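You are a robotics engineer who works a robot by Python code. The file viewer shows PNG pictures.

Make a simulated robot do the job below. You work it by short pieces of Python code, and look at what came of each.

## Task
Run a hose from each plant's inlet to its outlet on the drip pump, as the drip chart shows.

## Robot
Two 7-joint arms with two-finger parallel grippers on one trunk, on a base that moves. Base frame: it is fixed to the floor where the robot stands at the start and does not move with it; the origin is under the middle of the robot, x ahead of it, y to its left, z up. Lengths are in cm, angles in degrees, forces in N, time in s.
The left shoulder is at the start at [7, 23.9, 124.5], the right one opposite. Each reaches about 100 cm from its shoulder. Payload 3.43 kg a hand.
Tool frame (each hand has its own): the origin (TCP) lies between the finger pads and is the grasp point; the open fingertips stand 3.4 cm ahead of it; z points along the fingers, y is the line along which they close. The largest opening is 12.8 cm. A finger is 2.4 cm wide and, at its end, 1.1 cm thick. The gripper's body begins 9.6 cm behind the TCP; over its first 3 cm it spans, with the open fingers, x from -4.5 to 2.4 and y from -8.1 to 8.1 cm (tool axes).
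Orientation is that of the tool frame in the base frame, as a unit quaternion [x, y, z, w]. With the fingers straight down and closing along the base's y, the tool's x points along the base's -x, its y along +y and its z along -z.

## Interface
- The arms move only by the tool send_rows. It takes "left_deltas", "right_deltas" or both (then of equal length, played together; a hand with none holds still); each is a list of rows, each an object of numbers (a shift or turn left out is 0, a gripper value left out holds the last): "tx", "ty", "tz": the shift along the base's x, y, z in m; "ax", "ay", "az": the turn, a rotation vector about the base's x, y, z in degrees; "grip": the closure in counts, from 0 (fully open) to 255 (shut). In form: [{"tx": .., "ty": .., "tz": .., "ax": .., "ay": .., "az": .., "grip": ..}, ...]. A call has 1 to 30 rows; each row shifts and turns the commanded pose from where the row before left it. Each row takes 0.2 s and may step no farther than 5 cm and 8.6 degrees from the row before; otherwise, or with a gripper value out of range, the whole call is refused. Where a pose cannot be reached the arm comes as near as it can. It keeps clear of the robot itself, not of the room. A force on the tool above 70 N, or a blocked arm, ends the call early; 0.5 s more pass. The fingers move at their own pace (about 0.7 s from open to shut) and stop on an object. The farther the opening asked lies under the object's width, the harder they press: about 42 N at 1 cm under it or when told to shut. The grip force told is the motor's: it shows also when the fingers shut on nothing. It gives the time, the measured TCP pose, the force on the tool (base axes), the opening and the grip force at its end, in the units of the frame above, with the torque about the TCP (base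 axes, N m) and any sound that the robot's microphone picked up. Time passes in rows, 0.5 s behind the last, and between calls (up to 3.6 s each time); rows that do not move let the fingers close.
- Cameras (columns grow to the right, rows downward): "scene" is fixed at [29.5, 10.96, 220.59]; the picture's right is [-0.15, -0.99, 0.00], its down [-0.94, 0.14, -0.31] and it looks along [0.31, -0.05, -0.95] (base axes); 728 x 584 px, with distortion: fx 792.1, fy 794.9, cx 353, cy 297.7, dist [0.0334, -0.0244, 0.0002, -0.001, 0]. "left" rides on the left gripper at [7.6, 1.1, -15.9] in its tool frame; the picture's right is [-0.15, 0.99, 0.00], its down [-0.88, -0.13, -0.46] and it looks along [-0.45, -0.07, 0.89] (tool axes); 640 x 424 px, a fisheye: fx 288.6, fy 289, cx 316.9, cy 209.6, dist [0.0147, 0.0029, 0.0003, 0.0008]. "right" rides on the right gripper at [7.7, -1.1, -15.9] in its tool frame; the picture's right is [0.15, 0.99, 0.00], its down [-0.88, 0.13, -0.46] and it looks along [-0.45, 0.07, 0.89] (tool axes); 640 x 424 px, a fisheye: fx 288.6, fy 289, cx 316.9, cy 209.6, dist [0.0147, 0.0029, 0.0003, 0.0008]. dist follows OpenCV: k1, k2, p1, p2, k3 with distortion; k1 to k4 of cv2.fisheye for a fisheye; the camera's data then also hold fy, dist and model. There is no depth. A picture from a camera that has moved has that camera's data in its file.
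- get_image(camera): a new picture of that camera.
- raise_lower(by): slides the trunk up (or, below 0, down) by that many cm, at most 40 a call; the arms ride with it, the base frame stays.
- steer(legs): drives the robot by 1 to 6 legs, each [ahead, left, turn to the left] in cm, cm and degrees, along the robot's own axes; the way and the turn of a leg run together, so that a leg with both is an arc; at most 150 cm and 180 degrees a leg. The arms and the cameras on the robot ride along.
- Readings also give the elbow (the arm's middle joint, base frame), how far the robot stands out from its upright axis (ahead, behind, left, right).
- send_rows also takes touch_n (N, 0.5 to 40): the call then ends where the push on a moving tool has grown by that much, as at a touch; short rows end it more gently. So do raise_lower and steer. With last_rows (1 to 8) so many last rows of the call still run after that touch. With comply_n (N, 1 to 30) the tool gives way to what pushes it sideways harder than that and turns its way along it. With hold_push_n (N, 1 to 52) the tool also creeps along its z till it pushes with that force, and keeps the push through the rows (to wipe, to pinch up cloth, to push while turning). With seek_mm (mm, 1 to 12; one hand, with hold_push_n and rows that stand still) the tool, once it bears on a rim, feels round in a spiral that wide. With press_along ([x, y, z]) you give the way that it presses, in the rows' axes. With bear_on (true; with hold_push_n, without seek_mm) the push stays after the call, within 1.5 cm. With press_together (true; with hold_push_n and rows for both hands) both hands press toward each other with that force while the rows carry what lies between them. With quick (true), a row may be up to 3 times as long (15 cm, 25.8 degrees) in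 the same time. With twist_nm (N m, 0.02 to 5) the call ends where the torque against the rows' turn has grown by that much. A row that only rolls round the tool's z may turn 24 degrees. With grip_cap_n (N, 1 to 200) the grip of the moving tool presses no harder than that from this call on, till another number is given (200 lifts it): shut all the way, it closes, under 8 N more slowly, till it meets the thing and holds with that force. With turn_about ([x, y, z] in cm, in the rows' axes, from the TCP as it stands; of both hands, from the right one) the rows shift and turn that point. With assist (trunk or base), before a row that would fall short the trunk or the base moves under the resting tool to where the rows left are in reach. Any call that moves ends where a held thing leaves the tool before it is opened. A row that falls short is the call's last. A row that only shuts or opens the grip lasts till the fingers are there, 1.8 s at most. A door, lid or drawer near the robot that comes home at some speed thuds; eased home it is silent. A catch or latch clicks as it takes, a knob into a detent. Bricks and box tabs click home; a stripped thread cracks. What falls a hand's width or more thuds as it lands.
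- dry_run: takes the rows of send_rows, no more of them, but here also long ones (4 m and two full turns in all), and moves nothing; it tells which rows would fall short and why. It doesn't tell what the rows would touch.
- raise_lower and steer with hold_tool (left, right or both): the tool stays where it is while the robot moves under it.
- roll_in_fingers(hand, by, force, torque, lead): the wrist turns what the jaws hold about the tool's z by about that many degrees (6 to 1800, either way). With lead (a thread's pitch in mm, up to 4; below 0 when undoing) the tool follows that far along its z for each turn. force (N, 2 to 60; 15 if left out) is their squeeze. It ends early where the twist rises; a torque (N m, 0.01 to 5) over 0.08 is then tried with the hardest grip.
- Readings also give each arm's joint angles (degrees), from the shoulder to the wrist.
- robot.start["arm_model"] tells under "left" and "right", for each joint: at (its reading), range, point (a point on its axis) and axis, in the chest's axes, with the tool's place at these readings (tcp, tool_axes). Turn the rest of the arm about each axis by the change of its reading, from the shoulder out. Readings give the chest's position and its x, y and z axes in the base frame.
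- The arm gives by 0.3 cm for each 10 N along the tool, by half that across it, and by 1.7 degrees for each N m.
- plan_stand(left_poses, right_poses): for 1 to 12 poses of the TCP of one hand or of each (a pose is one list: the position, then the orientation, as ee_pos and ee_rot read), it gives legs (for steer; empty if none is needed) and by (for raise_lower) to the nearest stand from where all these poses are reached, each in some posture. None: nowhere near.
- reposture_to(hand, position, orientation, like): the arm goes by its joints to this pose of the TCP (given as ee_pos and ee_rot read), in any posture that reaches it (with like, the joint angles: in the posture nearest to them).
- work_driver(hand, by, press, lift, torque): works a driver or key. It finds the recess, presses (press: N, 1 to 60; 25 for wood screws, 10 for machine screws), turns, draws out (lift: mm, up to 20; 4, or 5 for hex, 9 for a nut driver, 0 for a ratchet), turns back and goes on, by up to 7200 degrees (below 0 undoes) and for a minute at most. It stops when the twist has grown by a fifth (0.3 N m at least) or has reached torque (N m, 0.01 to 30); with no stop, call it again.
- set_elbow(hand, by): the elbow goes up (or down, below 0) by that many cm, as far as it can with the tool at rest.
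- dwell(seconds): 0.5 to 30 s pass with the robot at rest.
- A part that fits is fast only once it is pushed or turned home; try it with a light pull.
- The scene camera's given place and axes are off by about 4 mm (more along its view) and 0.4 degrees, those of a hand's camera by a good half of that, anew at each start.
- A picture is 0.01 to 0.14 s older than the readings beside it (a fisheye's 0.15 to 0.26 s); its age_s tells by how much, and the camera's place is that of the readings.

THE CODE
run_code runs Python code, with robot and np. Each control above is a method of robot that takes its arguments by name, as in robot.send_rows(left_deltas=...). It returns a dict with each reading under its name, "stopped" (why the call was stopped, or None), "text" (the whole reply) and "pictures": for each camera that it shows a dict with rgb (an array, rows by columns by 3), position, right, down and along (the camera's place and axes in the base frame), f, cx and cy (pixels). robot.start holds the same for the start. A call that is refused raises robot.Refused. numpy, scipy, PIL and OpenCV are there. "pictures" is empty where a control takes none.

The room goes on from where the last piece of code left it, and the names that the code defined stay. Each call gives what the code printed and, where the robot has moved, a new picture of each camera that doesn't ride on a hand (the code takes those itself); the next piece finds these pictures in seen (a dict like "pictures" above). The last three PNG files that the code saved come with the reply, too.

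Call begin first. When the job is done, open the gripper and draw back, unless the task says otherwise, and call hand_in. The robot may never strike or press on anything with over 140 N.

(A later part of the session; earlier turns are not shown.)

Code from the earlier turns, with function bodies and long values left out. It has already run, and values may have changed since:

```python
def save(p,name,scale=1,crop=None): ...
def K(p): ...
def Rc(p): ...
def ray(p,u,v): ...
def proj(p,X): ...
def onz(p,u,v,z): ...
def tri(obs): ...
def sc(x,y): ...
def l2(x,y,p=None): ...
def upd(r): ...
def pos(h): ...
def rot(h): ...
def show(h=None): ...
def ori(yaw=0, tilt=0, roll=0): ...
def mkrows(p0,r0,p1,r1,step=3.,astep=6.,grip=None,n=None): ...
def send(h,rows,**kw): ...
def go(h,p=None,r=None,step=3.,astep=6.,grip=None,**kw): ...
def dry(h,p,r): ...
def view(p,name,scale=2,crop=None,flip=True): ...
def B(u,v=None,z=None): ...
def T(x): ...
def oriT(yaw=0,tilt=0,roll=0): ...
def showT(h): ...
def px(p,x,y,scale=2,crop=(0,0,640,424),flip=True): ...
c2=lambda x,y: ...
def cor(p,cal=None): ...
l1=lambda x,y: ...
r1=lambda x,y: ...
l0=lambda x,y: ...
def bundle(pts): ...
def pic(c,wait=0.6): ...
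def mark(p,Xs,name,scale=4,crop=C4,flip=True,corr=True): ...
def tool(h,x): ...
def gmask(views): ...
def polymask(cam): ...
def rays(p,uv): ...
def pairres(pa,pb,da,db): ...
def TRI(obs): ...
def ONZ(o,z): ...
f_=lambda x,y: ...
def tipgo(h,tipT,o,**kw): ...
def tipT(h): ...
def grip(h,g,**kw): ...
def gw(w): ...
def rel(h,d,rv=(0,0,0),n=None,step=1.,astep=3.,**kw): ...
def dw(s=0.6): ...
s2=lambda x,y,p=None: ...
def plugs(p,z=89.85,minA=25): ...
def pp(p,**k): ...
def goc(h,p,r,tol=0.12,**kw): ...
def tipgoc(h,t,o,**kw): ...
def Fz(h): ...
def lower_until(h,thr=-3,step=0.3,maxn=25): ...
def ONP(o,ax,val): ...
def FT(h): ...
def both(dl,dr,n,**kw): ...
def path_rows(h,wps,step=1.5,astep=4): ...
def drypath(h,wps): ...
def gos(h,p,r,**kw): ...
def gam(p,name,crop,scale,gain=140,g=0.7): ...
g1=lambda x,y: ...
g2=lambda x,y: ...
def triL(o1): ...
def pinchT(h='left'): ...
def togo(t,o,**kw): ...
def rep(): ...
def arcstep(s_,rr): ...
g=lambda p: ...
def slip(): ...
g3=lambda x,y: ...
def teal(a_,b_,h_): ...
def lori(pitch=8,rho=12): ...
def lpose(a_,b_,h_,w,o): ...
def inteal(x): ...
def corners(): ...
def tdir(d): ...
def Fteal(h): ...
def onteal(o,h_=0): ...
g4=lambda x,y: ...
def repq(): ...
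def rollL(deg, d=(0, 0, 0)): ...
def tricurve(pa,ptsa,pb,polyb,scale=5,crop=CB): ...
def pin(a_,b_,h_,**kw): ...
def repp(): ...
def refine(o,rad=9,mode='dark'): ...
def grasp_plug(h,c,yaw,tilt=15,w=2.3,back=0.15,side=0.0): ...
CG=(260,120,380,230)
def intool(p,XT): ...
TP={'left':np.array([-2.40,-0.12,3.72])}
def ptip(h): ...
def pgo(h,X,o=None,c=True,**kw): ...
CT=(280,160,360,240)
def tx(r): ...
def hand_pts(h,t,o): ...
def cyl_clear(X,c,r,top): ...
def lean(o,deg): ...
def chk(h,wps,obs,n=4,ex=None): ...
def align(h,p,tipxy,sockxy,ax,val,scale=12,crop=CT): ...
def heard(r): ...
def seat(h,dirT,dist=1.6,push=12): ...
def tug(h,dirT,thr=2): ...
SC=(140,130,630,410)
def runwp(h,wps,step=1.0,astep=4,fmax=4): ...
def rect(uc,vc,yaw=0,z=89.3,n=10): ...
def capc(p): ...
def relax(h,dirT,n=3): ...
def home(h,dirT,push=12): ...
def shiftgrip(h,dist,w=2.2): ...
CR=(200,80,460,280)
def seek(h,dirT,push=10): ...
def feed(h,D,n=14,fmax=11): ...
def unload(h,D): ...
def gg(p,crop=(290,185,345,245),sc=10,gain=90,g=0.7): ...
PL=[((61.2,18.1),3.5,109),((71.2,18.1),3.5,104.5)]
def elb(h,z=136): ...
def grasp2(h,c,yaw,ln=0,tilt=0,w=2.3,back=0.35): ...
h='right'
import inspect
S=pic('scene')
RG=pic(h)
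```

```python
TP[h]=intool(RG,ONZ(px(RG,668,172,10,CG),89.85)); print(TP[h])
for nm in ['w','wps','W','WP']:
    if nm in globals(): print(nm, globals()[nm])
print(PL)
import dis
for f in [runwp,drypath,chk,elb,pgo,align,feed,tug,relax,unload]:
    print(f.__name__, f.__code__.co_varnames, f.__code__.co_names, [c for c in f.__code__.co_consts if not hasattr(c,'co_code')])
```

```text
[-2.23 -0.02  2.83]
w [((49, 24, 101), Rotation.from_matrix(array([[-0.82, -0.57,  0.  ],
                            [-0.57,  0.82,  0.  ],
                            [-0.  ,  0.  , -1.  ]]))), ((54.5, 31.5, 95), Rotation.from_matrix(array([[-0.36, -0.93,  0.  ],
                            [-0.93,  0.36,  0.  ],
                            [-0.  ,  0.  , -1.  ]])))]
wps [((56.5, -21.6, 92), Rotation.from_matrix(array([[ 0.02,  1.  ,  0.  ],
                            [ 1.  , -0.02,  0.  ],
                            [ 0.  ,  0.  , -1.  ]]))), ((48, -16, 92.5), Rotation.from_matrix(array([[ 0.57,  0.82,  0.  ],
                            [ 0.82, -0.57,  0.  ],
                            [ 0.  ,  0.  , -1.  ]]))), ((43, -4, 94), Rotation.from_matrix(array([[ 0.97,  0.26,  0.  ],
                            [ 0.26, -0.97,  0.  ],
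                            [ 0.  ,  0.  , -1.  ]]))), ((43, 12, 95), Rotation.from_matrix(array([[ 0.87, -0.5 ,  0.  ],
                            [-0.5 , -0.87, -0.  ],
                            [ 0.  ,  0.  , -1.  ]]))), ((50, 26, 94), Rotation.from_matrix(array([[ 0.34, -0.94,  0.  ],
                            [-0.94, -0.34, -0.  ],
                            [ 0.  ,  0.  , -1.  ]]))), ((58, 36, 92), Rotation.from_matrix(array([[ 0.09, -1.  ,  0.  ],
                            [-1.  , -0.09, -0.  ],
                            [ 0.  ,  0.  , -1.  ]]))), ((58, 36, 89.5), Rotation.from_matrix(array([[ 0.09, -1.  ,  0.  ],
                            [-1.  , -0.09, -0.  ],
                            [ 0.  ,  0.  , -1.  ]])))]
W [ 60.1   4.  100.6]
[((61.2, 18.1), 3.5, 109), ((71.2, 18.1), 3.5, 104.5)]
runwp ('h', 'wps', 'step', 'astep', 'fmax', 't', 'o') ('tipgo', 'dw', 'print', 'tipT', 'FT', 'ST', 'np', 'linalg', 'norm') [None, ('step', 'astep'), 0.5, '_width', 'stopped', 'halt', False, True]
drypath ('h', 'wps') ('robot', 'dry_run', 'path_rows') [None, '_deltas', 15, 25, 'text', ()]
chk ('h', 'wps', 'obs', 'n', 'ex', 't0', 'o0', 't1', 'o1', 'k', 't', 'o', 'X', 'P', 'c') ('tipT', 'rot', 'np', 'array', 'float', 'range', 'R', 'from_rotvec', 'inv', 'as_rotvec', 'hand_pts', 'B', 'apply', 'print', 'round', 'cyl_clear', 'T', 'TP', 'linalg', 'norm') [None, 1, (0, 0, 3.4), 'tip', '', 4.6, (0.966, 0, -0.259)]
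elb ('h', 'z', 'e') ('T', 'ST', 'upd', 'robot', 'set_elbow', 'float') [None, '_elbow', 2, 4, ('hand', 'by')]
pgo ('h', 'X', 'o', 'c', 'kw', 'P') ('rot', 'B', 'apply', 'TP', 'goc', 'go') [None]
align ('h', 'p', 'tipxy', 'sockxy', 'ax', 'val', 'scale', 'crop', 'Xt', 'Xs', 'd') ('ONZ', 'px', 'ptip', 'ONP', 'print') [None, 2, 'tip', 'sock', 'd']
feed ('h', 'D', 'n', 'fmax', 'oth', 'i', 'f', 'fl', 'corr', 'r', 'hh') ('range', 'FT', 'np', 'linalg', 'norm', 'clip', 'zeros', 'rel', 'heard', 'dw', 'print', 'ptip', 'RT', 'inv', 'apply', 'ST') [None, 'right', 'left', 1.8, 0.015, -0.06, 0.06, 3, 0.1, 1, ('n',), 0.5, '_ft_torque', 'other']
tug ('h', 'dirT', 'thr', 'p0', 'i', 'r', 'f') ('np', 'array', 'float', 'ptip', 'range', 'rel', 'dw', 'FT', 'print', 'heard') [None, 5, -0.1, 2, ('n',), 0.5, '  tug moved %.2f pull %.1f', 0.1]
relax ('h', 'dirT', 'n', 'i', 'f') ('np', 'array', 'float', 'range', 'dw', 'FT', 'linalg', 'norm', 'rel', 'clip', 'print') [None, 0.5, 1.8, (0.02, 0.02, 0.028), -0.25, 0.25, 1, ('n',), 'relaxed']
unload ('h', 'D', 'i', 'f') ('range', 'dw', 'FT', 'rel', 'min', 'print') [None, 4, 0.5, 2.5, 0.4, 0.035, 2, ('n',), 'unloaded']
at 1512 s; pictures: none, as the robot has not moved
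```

```python
rel(h,[0,0,3.5],step=0.7); dw(0.5); showT(h)
w=[((52,28,97),oriT(78,0)),((50,19,97.5),oriT(55,0)),((50.5,11,97.5),oriT(30,0)),((54.5,7,97.5),oriT(-20,0)),((59,7,97.5),oriT(-60,0)),((66,7,97.5),oriT(-86,0))]
print(drypath(h,w)); chk(h,w,PL)
RG=pic(h); view(RG,'r.png',2)
```

```text
right T [54.26 32.18 96.25] z [ 0.01 -0.01 -1.  ] x [-0.11 -0.99  0.  ] F [ 0.95 -1.61 -0.5 ] Tq [-0.02 -0.03  0.02] w 1.35 gf 41.5 
   q [80.0, -5.6, -107.1, 86.1, -99.7, 73.7, -169.0] elbT [ 53.37  -0.31 129.97] 
every row is in reach
[53.71 31.12 93.89] [np.float64(5.0), np.float64(10.5)] tip [54.03 33.33 94.45] 
[53.14 30.08 94.93] [np.float64(4.9), np.float64(10.5)] tip [53.51 32.28 95.49] 
[52.57 29.04 95.96] [np.float64(3.7), np.float64(10.7)] tip [53.   31.23 96.53] 
[52. 28. 97.] [np.float64(2.8), np.float64(11.1)] tip [52.48 30.18 97.57] 
[51.5  25.75 97.12] [np.float64(1.2), np.float64(11.0)] tip [52.2  27.87 97.7 ] 
[51.   23.5  97.25] [np.float64(1.2), np.float64(10.7)] tip [51.91 25.54 97.82] 
[50.5  21.25 97.38] [np.float64(1.4), np.float64(10.2)] tip [51.61 23.19 97.95] 
[50.  19.  97.5] [np.float64(1.5), np.float64(10.4)] tip [51.3  20.82 98.07] 
[50.12 17.   97.5 ] [np.float64(1.5), np.float64(10.7)] tip [51.61 18.67 98.07] 
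[50.25 15.   97.5 ] [np.float64(2.6), np.float64(11.7)] tip [51.91 16.49 98.07] 
[50.38 13.   97.5 ] [np.float64(4.0), np.float64(13.2)] tip [52.19 14.3  98.07] 
[50.5 11.  97.5] [np.float64(5.0), np.float64(14.8)] tip [52.44 12.1  98.07] 
[51.5 10.  97.5] [np.float64(4.0), np.float64(14.5)] tip [53.64 10.65 98.07] 
[52.5  9.  97.5] [np.float64(2.1), np.float64(12.9)] tip [54.73  9.18 98.07] 
[53.5  8.  97.5] [np.float64(1.5), np.float64(10.8)] tip [55.71  7.69 98.07] 
[54.5  7.  97.5] [np.float64(1.9), np.float64(9.5)] tip [56.59  6.22 98.07] 
[55.62  7.   97.5 ] [np.float64(1.7), np.float64(8.8)] tip [57.55  5.87 98.07] 
[56.75  7.   97.5 ] [np.float64(1.5), np.float64(8.6)] tip [58.45  5.55 98.07] 
[57.88  7.   97.5 ] [np.float64(1.7), np.float64(8.3)] tip [59.3   5.28 98.07] 
[59.   7.  97.5] [np.float64(3.0), np.float64(7.6)] tip [60.1   5.06 98.07] 
[60.75  7.   97.5 ] [np.float64(4.4), np.float64(6.9)] tip [61.62  4.94 98.07] 
[62.5  7.  97.5] [np.float64(5.3), np.float64(6.8)] tip [63.13  4.86 98.07] 
[64.25  7.   97.5 ] [np.float64(5.8), np.float64(7.1)] tip [64.64  4.8  98.07] 
[66.   7.  97.5] [np.float64(5.7), np.float64(7.7)] tip [66.14  4.77 98.07]
at 1515 s; pictures: scene, r.png
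```

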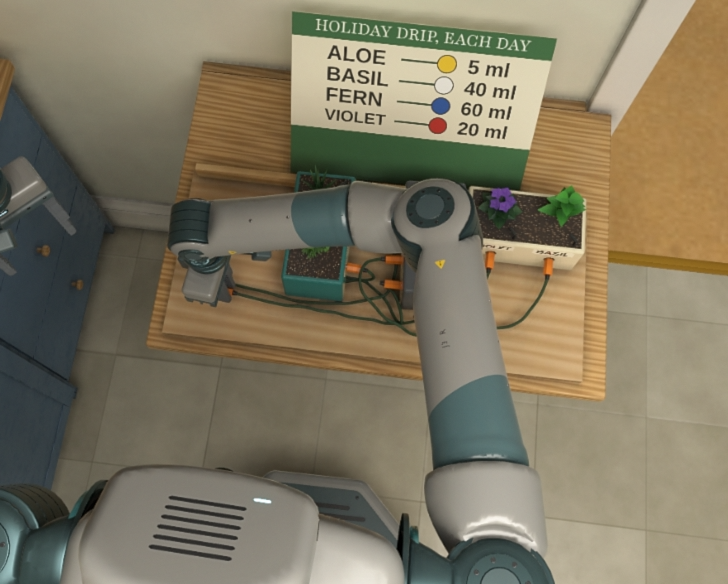

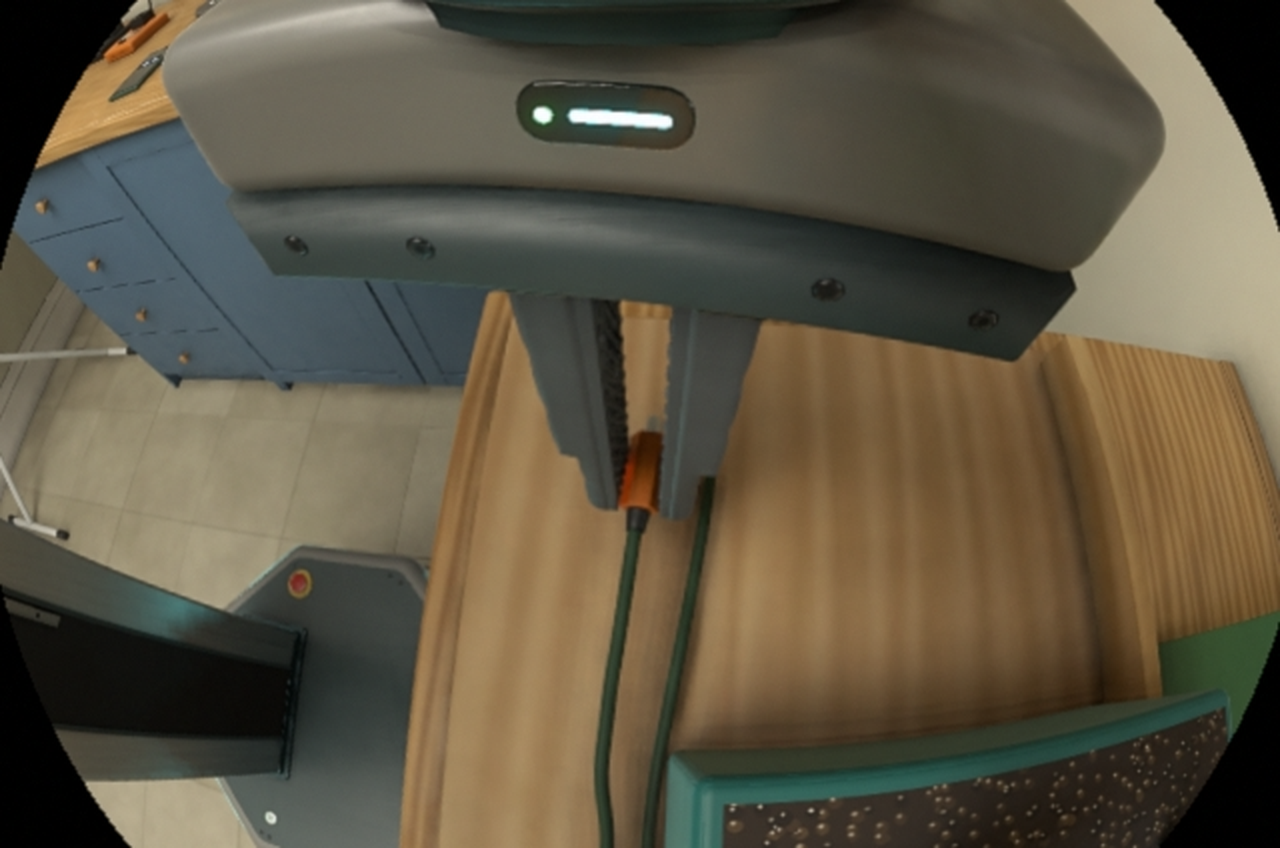

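```python
w=[((51,28,98),oriT(78,0)),((49.5,19,98.5),oriT(55,0)),((50.5,11,98.5),oriT(30,0))]
print(runwp(h,w,step=1.0,astep=4)); showT(h)
RG=pic(h); view(RG,'r.png',2)
```

```text
[51.1  28.04 98.1 ] [ 0.73  1.13 -0.6 ] 1.35
[49.51 18.79 98.51] [ 0.3  -0.75 -0.1 ] 1.35
[50.62 11.05 98.55] [ 0.08 -0.29 -0.6 ] 1.35
True
right T [ 50.59  11.05 101.95] z [ 0.01  0.   -1.  ] x [-0.87 -0.5  -0.01] F [ 0.08 -0.29 -0.6 ] Tq [ 0.03 -0.    0.01] w 1.35 gf 41.5 
   q [83.7, 23.8, -104.4, 120.4, -104.2, 78.5, -111.2] elbT [ 51.44 -22.1  133.32]
at 1524 s; pictures: scene, r.png
```

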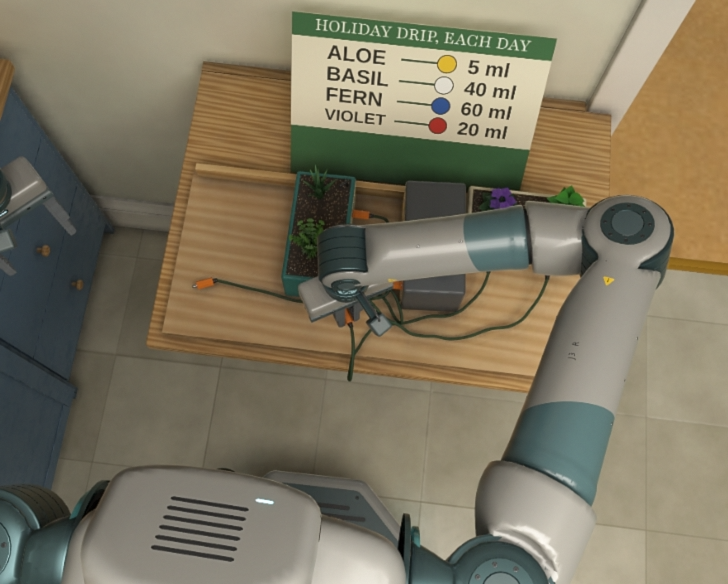

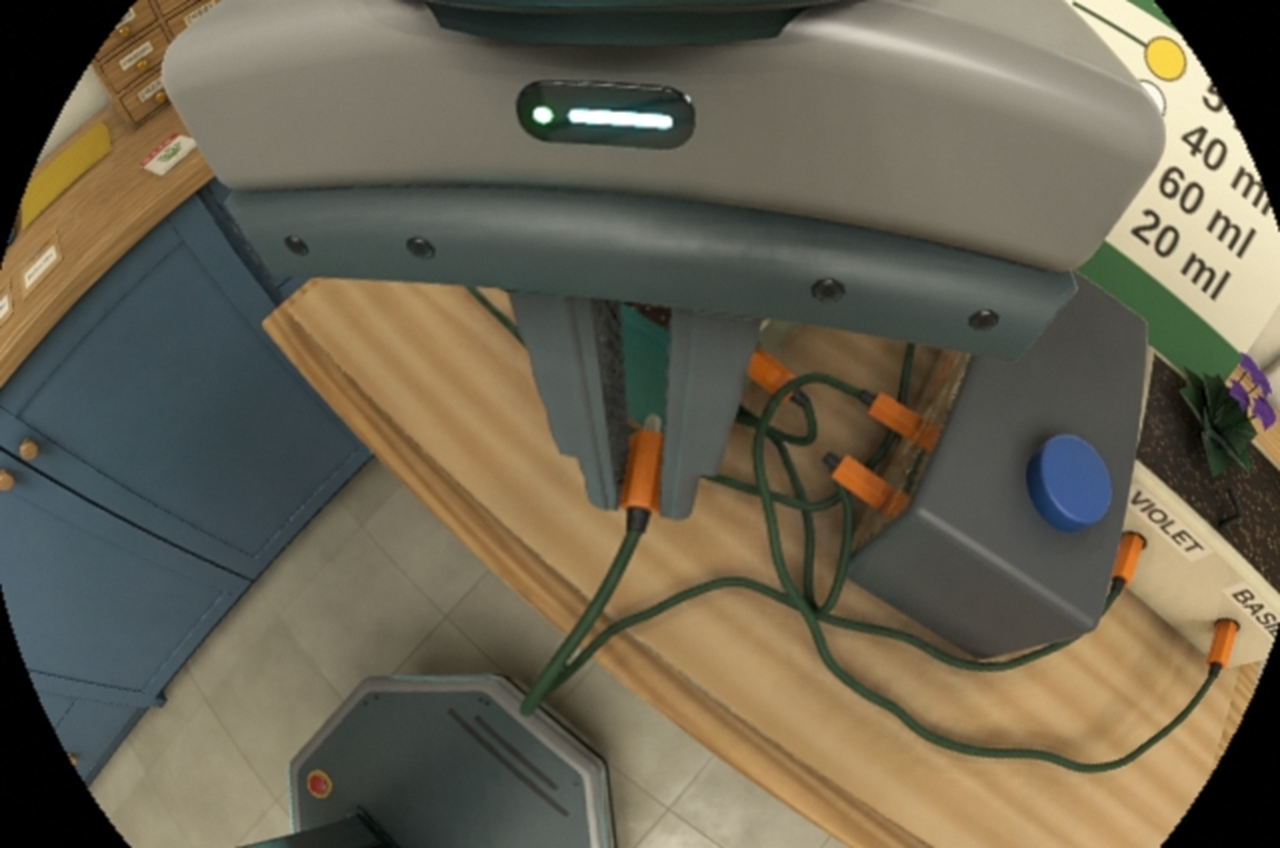

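```python
w=[((54,7,98.5),oriT(-20,0)),((58.5,7,98.5),oriT(-60,0)),((63,7.2,98.5),oriT(-80,0))]
print(runwp(h,w,step=1.0,astep=4)); showT(h)
RG=pic(h); view(RG,'r.png',2)
```

```text
[53.94  7.05 98.52] [-0.14 -0.24  0.  ] 1.35
[58.51  6.86 98.41] [-0.66  0.13  0.4 ] 1.35
[63.04  7.28 98.48] [-0.76  0.52 -0.2 ] 1.35
True
right T [ 63.03   7.28 101.88] z [ 0. -0. -1.] x [-0.17  0.98 -0.  ] F [-0.76  0.52 -0.2 ] Tq [ 0.02  0.03 -0.02] w 1.35 gf 41.7 
   q [78.9, 26.9, -94.2, 100.4, -101.7, 82.7, -25.3] elbT [ 50.58 -24.19 130.74]
at 1533 s; pictures: scene, r.png
```

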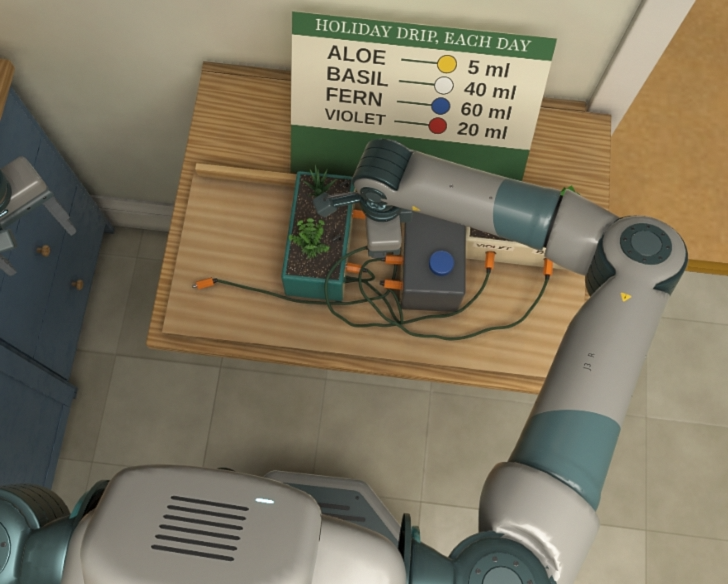

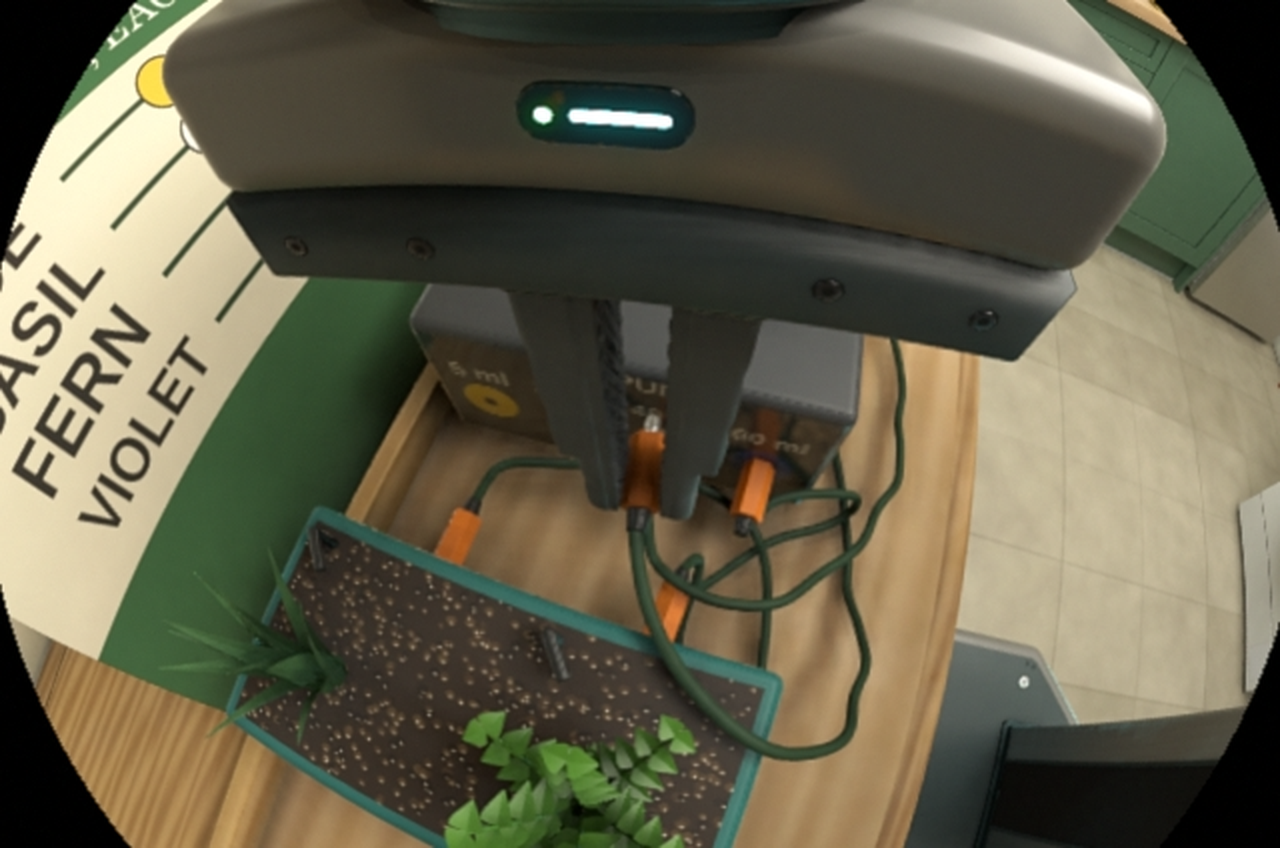

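```python
w=[((67.9,6.7,98.0),oriT(-86.5,0))]
print(runwp(h,w,step=0.7,astep=3))
r=pgo(h,(68.1,4.5,95.8),oriT(-86.5,1.5),touch_n=4); print(r['stopped'] if r else None)
dw(0.5); showT(h); print(ptip(h))
A1=pic(h); view(A1,'r.png',2); mark(A1,[tool(h,TP[h]),B(68.2,3.3,93.2),B(72.9,3.6,93.2)],'r2.png',6,(240,130,400,270))
```

```text
[67.76  6.72 98.01] [-0.38  1.04 -0.7 ] 1.35
True
None
right T [67.92  6.88 98.6 ] z [ 0.   -0.02 -1.  ] x [-0.06  1.   -0.02] F [-0.7 -0.5  0.3] Tq [0.02 0.01 0.04] w 1.35 gf 42.0 
   q [76.7, 23.3, -94.6, 88.0, -102.9, 81.0, -26.9] elbT [ 51.02 -21.53 128.85] 
[68.05  4.59 95.83]
at 1540 s; pictures: scene, r.png, r2.png
```

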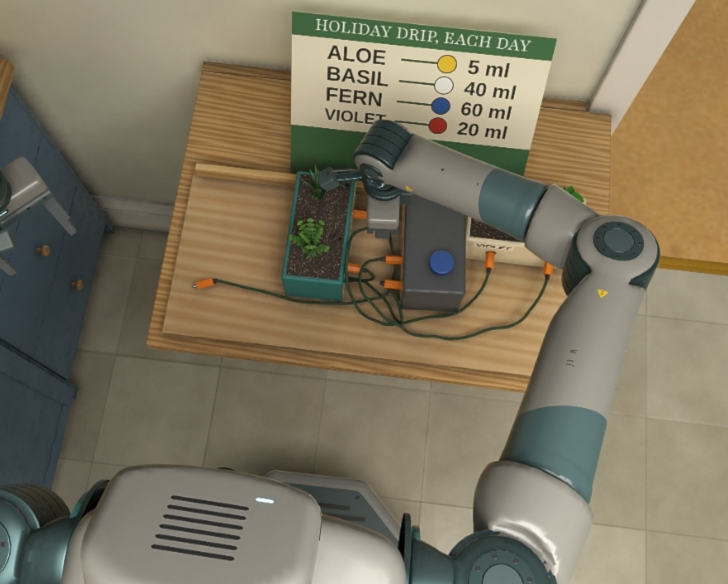

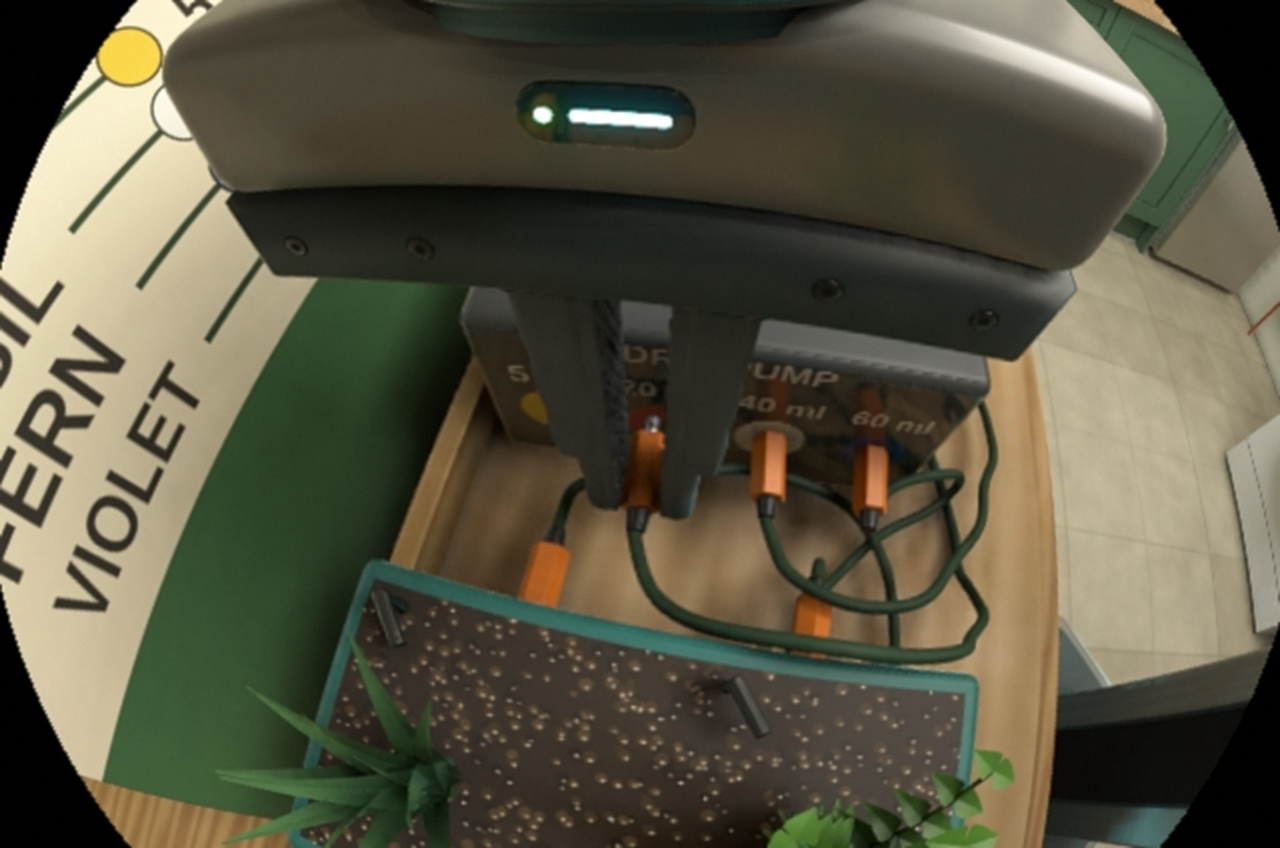

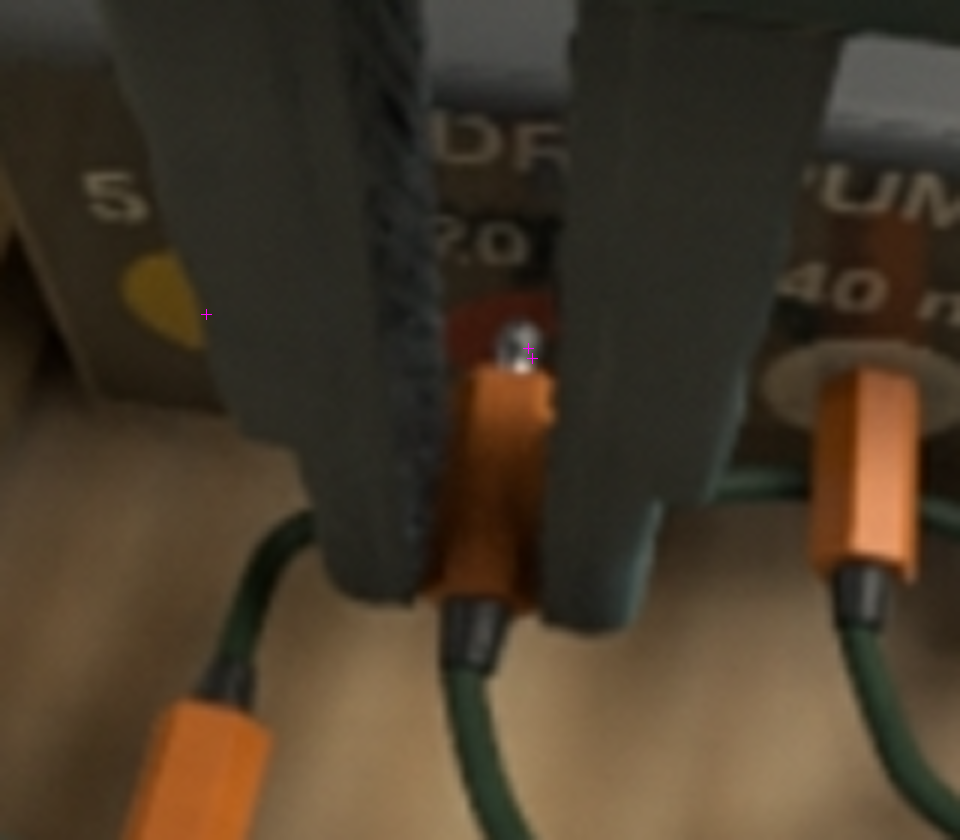

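```python
r=pgo(h,(68.13,4.45,93.3),oriT(-86.5,1.5),touch_n=4); print(r['stopped'] if r else None)
dw(0.5); showT(h); print(ptip(h))
A1=pic(h); mark(A1,[tool(h,TP[h]),B(68.2,3.3,93.2)],'r.png',12,CT)
view(A1,'r2.png',4,(220,100,440,280))
```

```text
None
right T [68.15  6.77 96.1 ] z [ 0.   -0.02 -1.  ] x [-0.06  1.   -0.02] F [ 0.19  0.46 -0.1 ] Tq [ 0.01  0.03 -0.01] w 1.35 gf 42.2 
   q [74.9, 22.7, -95.3, 85.9, -104.2, 79.2, -28.1] elbT [ 50.98 -21.41 127.78] 
[68.27  4.48 93.32]
at 1545 s; pictures: scene, r.png, r2.png
```

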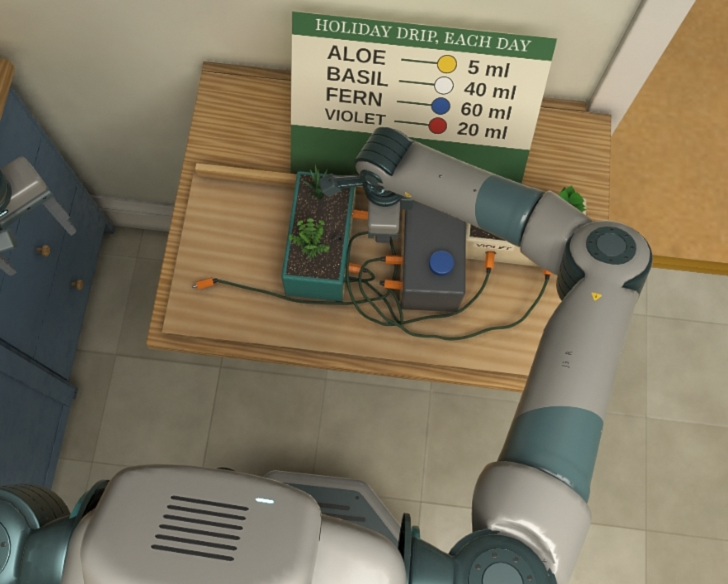

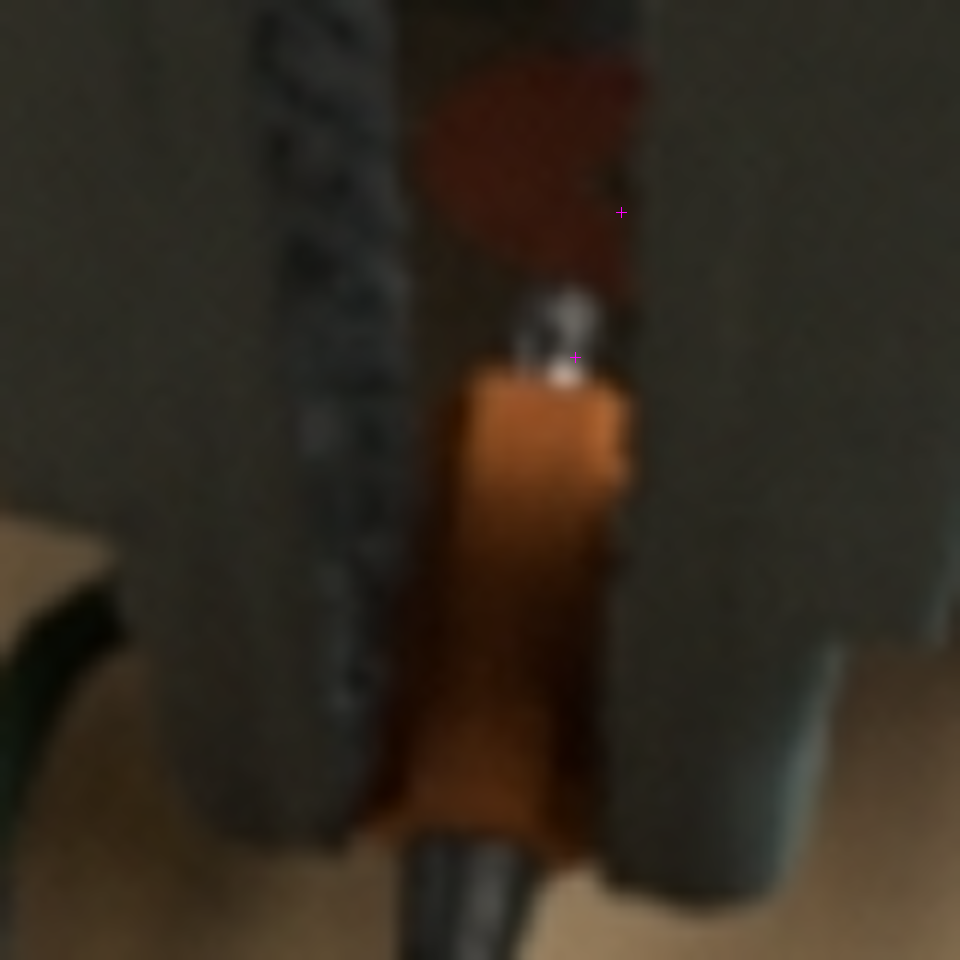

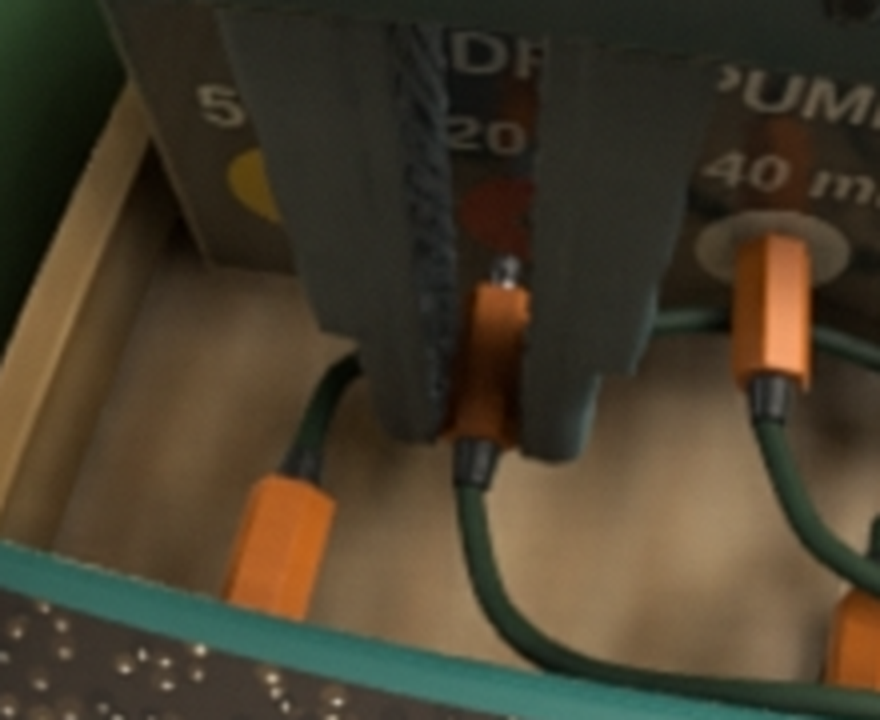

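```python
align(h,A1,(560,335),(632,182),1,3.3)
rel(h,[-0.25,-0.1,0],step=0.2); dw(0.6); print(ptip(h))
A1=pic(h); 
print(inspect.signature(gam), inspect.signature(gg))
mark(gam(A1) if False else A1,[tool(h,TP[h])],'r.png',12,CT)
from PIL import Image
im=np.array(Image.open('r.png')).astype(float)/255; Image.fromarray((np.clip(im**0.55,0,1)*255).astype(np.uint8)).save('r.png')
```

```text
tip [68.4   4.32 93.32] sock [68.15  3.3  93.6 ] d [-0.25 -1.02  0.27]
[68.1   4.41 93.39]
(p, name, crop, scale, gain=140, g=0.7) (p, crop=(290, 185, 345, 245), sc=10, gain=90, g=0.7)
at 1547 s; pictures: scene, r.png
```

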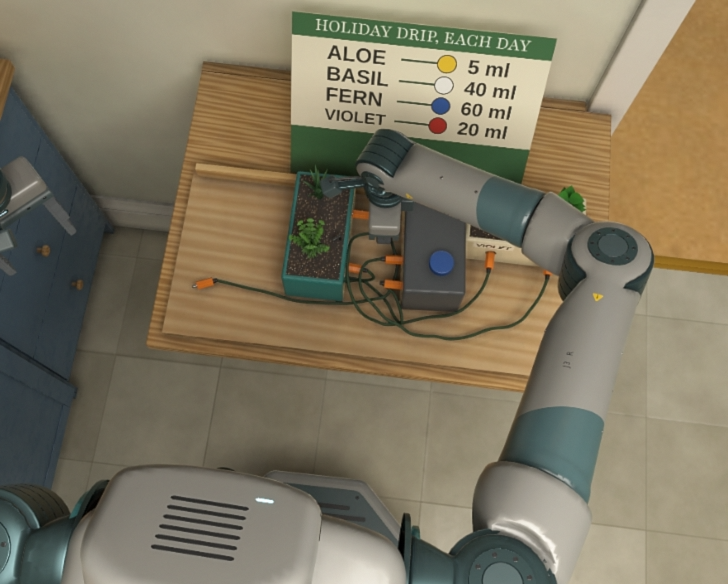

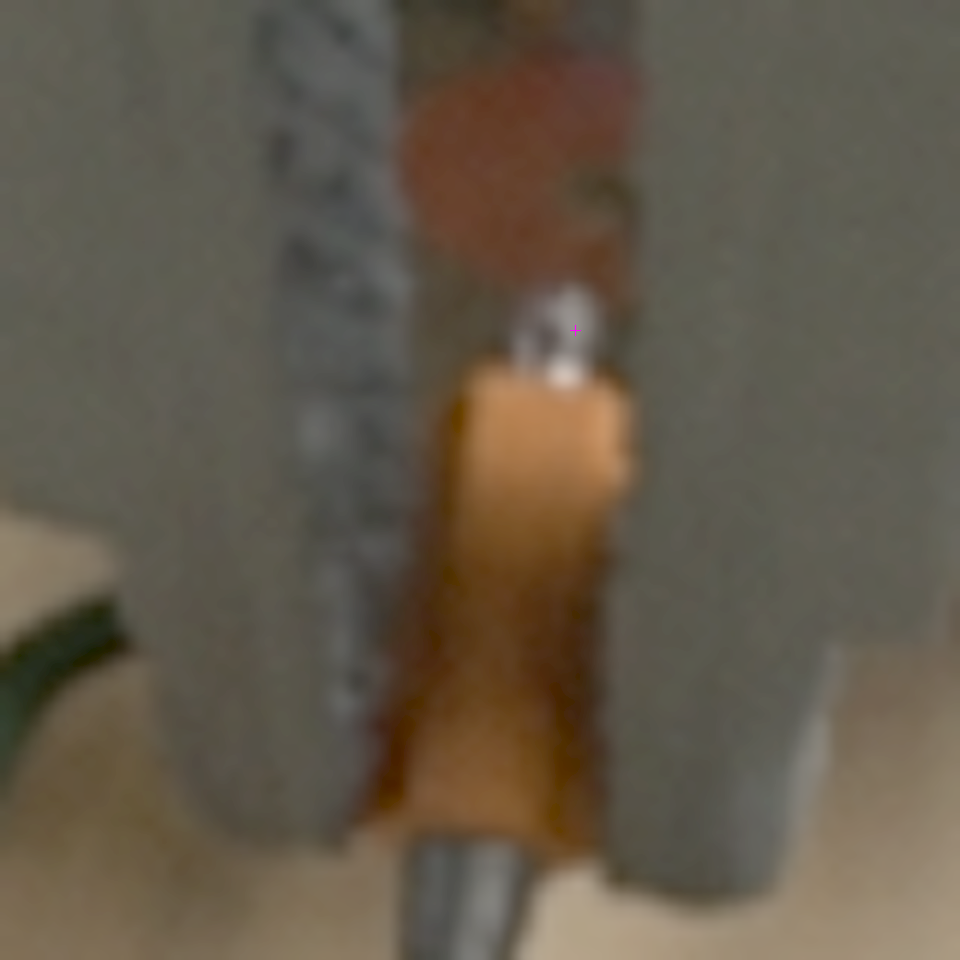

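```python
align(h,A1,(560,330),(602,196),1,3.3)
align(h,A1,(560,330),(602,196),1,3.15)
print(ONZ(px(A1,602,196,12,CT),93.25))
```

```text
tip [68.19  4.44 93.4 ] sock [68.15  3.3  93.16] d [-0.04 -1.14 -0.23]
tip [68.19  4.44 93.4 ] sock [68.17  3.15 92.91] d [-0.02 -1.29 -0.49]
[68.14  3.35 93.25]
at 1547 s; pictures: none, as the robot has not moved
```

```python
D=np.array([np.sin(np.radians(3.5)),-np.cos(np.radians(3.5)),0])
rel(h,np.array([-0.09,0,-0.13])+0.5*D,step=0.2); dw(0.6); print(ptip(h),FT(h))
A1=pic(h); mark(A1,[tool(h,TP[h])],'r.png',12,CT)
im=np.array(Image.open('r.png')).astype(float)/255; Image.fromarray((np.clip(im**0.55,0,1)*255).astype(np.uint8)).save('r.png')
```

```text
[68.09  3.84 93.21] [-0.57  0.57  0.2 ]
at 1549 s; pictures: scene, r.png
```

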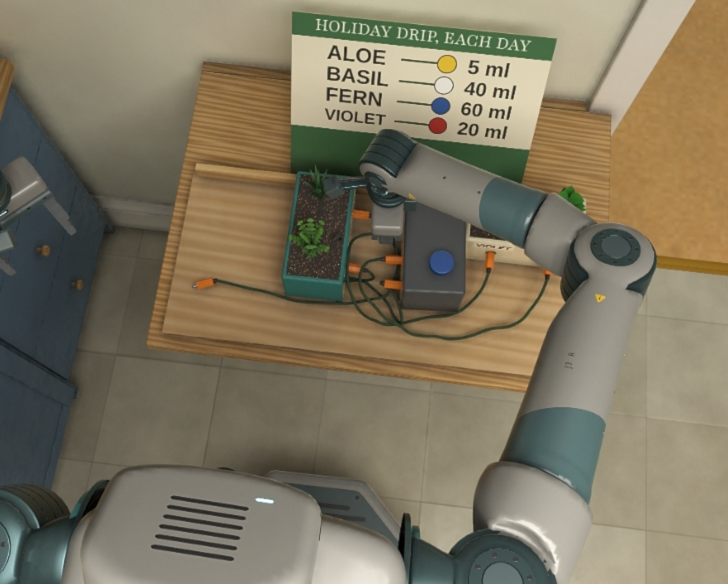

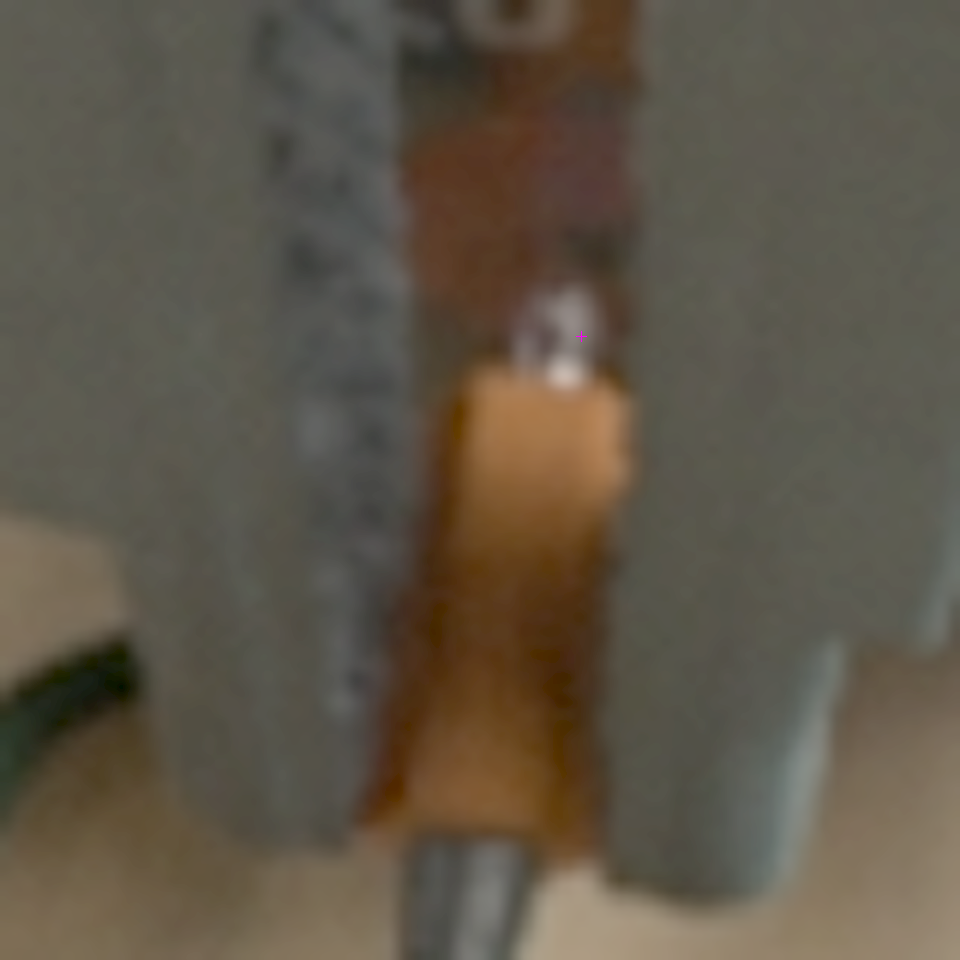

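```python
rel(h,[-0.06,0,0],n=1)
r=rel(h,0.9*D,step=0.15,touch_n=4); print(r['stopped'], heard(r)); dw(0.5); print(ptip(h),FT(h))
feed(h,D,12,13)
A1=pic(h); view(A1,'r.png',6,(240,130,400,270))
```

```text
stopped: stopped in row 6 (right hand): the force on the tool changed by as much as was asked; the commanded pose now lies on the row's line, as far along as the tool got
stopped in row 6 (right hand): the force on the tool changed by as much as was asked; the commanded pose now lies on the row's line, as far along as the tool got []
[68.13  3.59 93.19] [-1.09  2.92  1.3 ]
[68.13  3.59 93.19] [-0.7   2.61  1.2 ] [ 0.05  0.02 -0.01] other [-0.46  0.19  0.  ] []
[68.1   3.54 93.25] [-1.71  3.68  2.7 ] [ 0.07  0.04 -0.07] other [ 0.53  0.35 -0.7 ] []
[67.92  3.41 93.28] [-4.73  4.12  3.2 ] [ 0.05  0.1  -0.08] other [-0.91  0.69  0.4 ] []
[67.91  3.37 93.29] [-1.77  5.84  2.  ] [ 0.1   0.03 -0.06] other [0.6  0.47 0.7 ] []
[67.86  3.35 93.25] [-0.86  5.15  1.3 ] [ 0.1  -0.   -0.04] other [ 0.15 -0.17 -0.2 ] []
[67.87  3.33 93.25] [-1.77  5.84  1.3 ] [ 0.13  0.06 -0.03] other [ 0.78 -0.21 -0.1 ] []
[67.89  3.26 93.31] [-0.5  6.9 -0.6] [ 0.25  0.04 -0.01] other [0.52 0.76 0.5 ] []
[67.88  3.16 93.39] [-0.48  9.5  -1.  ] [0.31 0.03 0.01] other [ 0.03 -0.51 -0.2 ] []
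[67.88  3.13 93.39] [-1.17 10.56 -0.2 ] [ 0.32  0.01 -0.01] other [-0.28 -0.49 -0.5 ] []
[67.99  2.8  93.43] [-1.   7.6  1.6] [ 0.23  0.02 -0.02] other [ 0.24 -0.14 -0.2 ] ['heard: snap']
at 1561 s; pictures: scene, r.png
```

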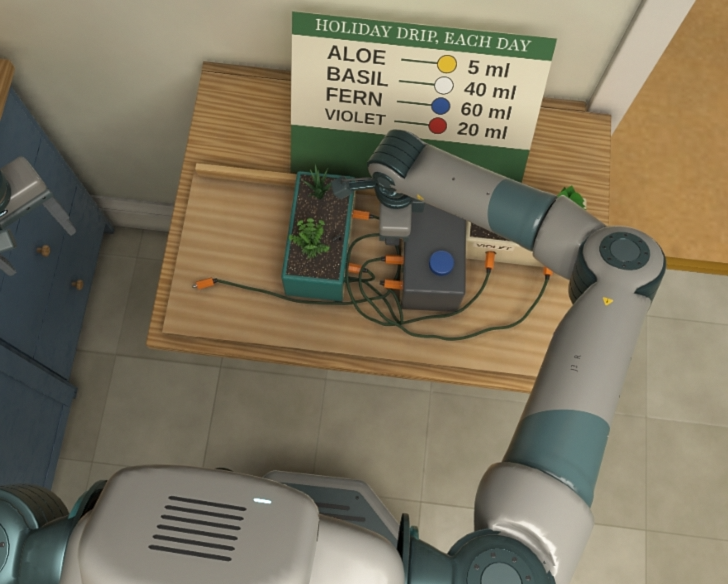

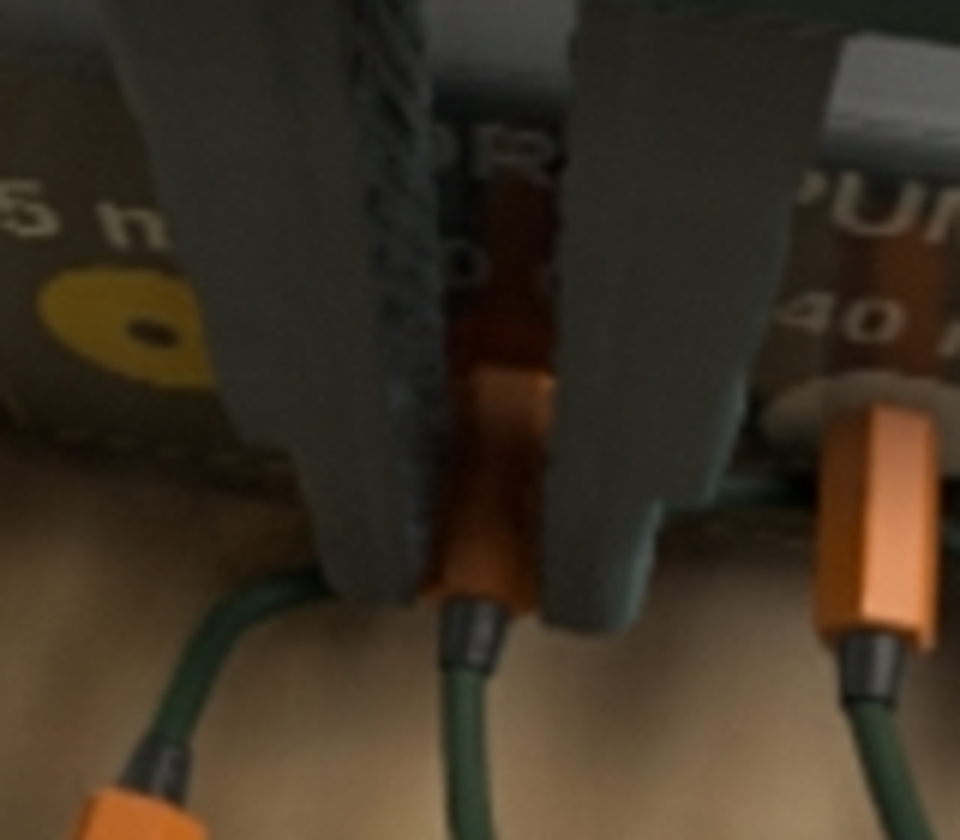

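```python
feed(h,D,4,12)
unload(h,D); relax(h,D); tug(h,D)
print(ptip(h),FT(h))
A1=pic(h); view(A1,'r.png',6,(240,130,400,270))
```

```text
[67.96  2.81 93.51] [ 0.4   6.22 -0.9 ] [ 0.25  0.03 -0.01] other [ 0.48  0.54 -1.3 ] []
[67.97  2.79 93.51] [-1.22  7.64  0.5 ] [ 0.23 -0.   -0.01] other [-0.22 -1.1   0.3 ] []
[67.96  2.78 93.52] [-0.22  8.95 -1.8 ] [0.35 0.04 0.01] other [-0.32  0.02  0.  ] []
[67.96  2.79 93.51] [-0.18 11.86 -1.5 ] [0.43 0.02 0.02] other [-0.33 -0.3  -0.6 ] []
unloaded [-2.97  1.79  2.3 ]
relaxed [-0.86  0.91 -0.6 ]
  tug moved 0.01 pull 3.7 []
[67.96  2.79 93.51] [ 0.52 -1.93 -1.  ]
at 1572 s; pictures: scene, r.png
```

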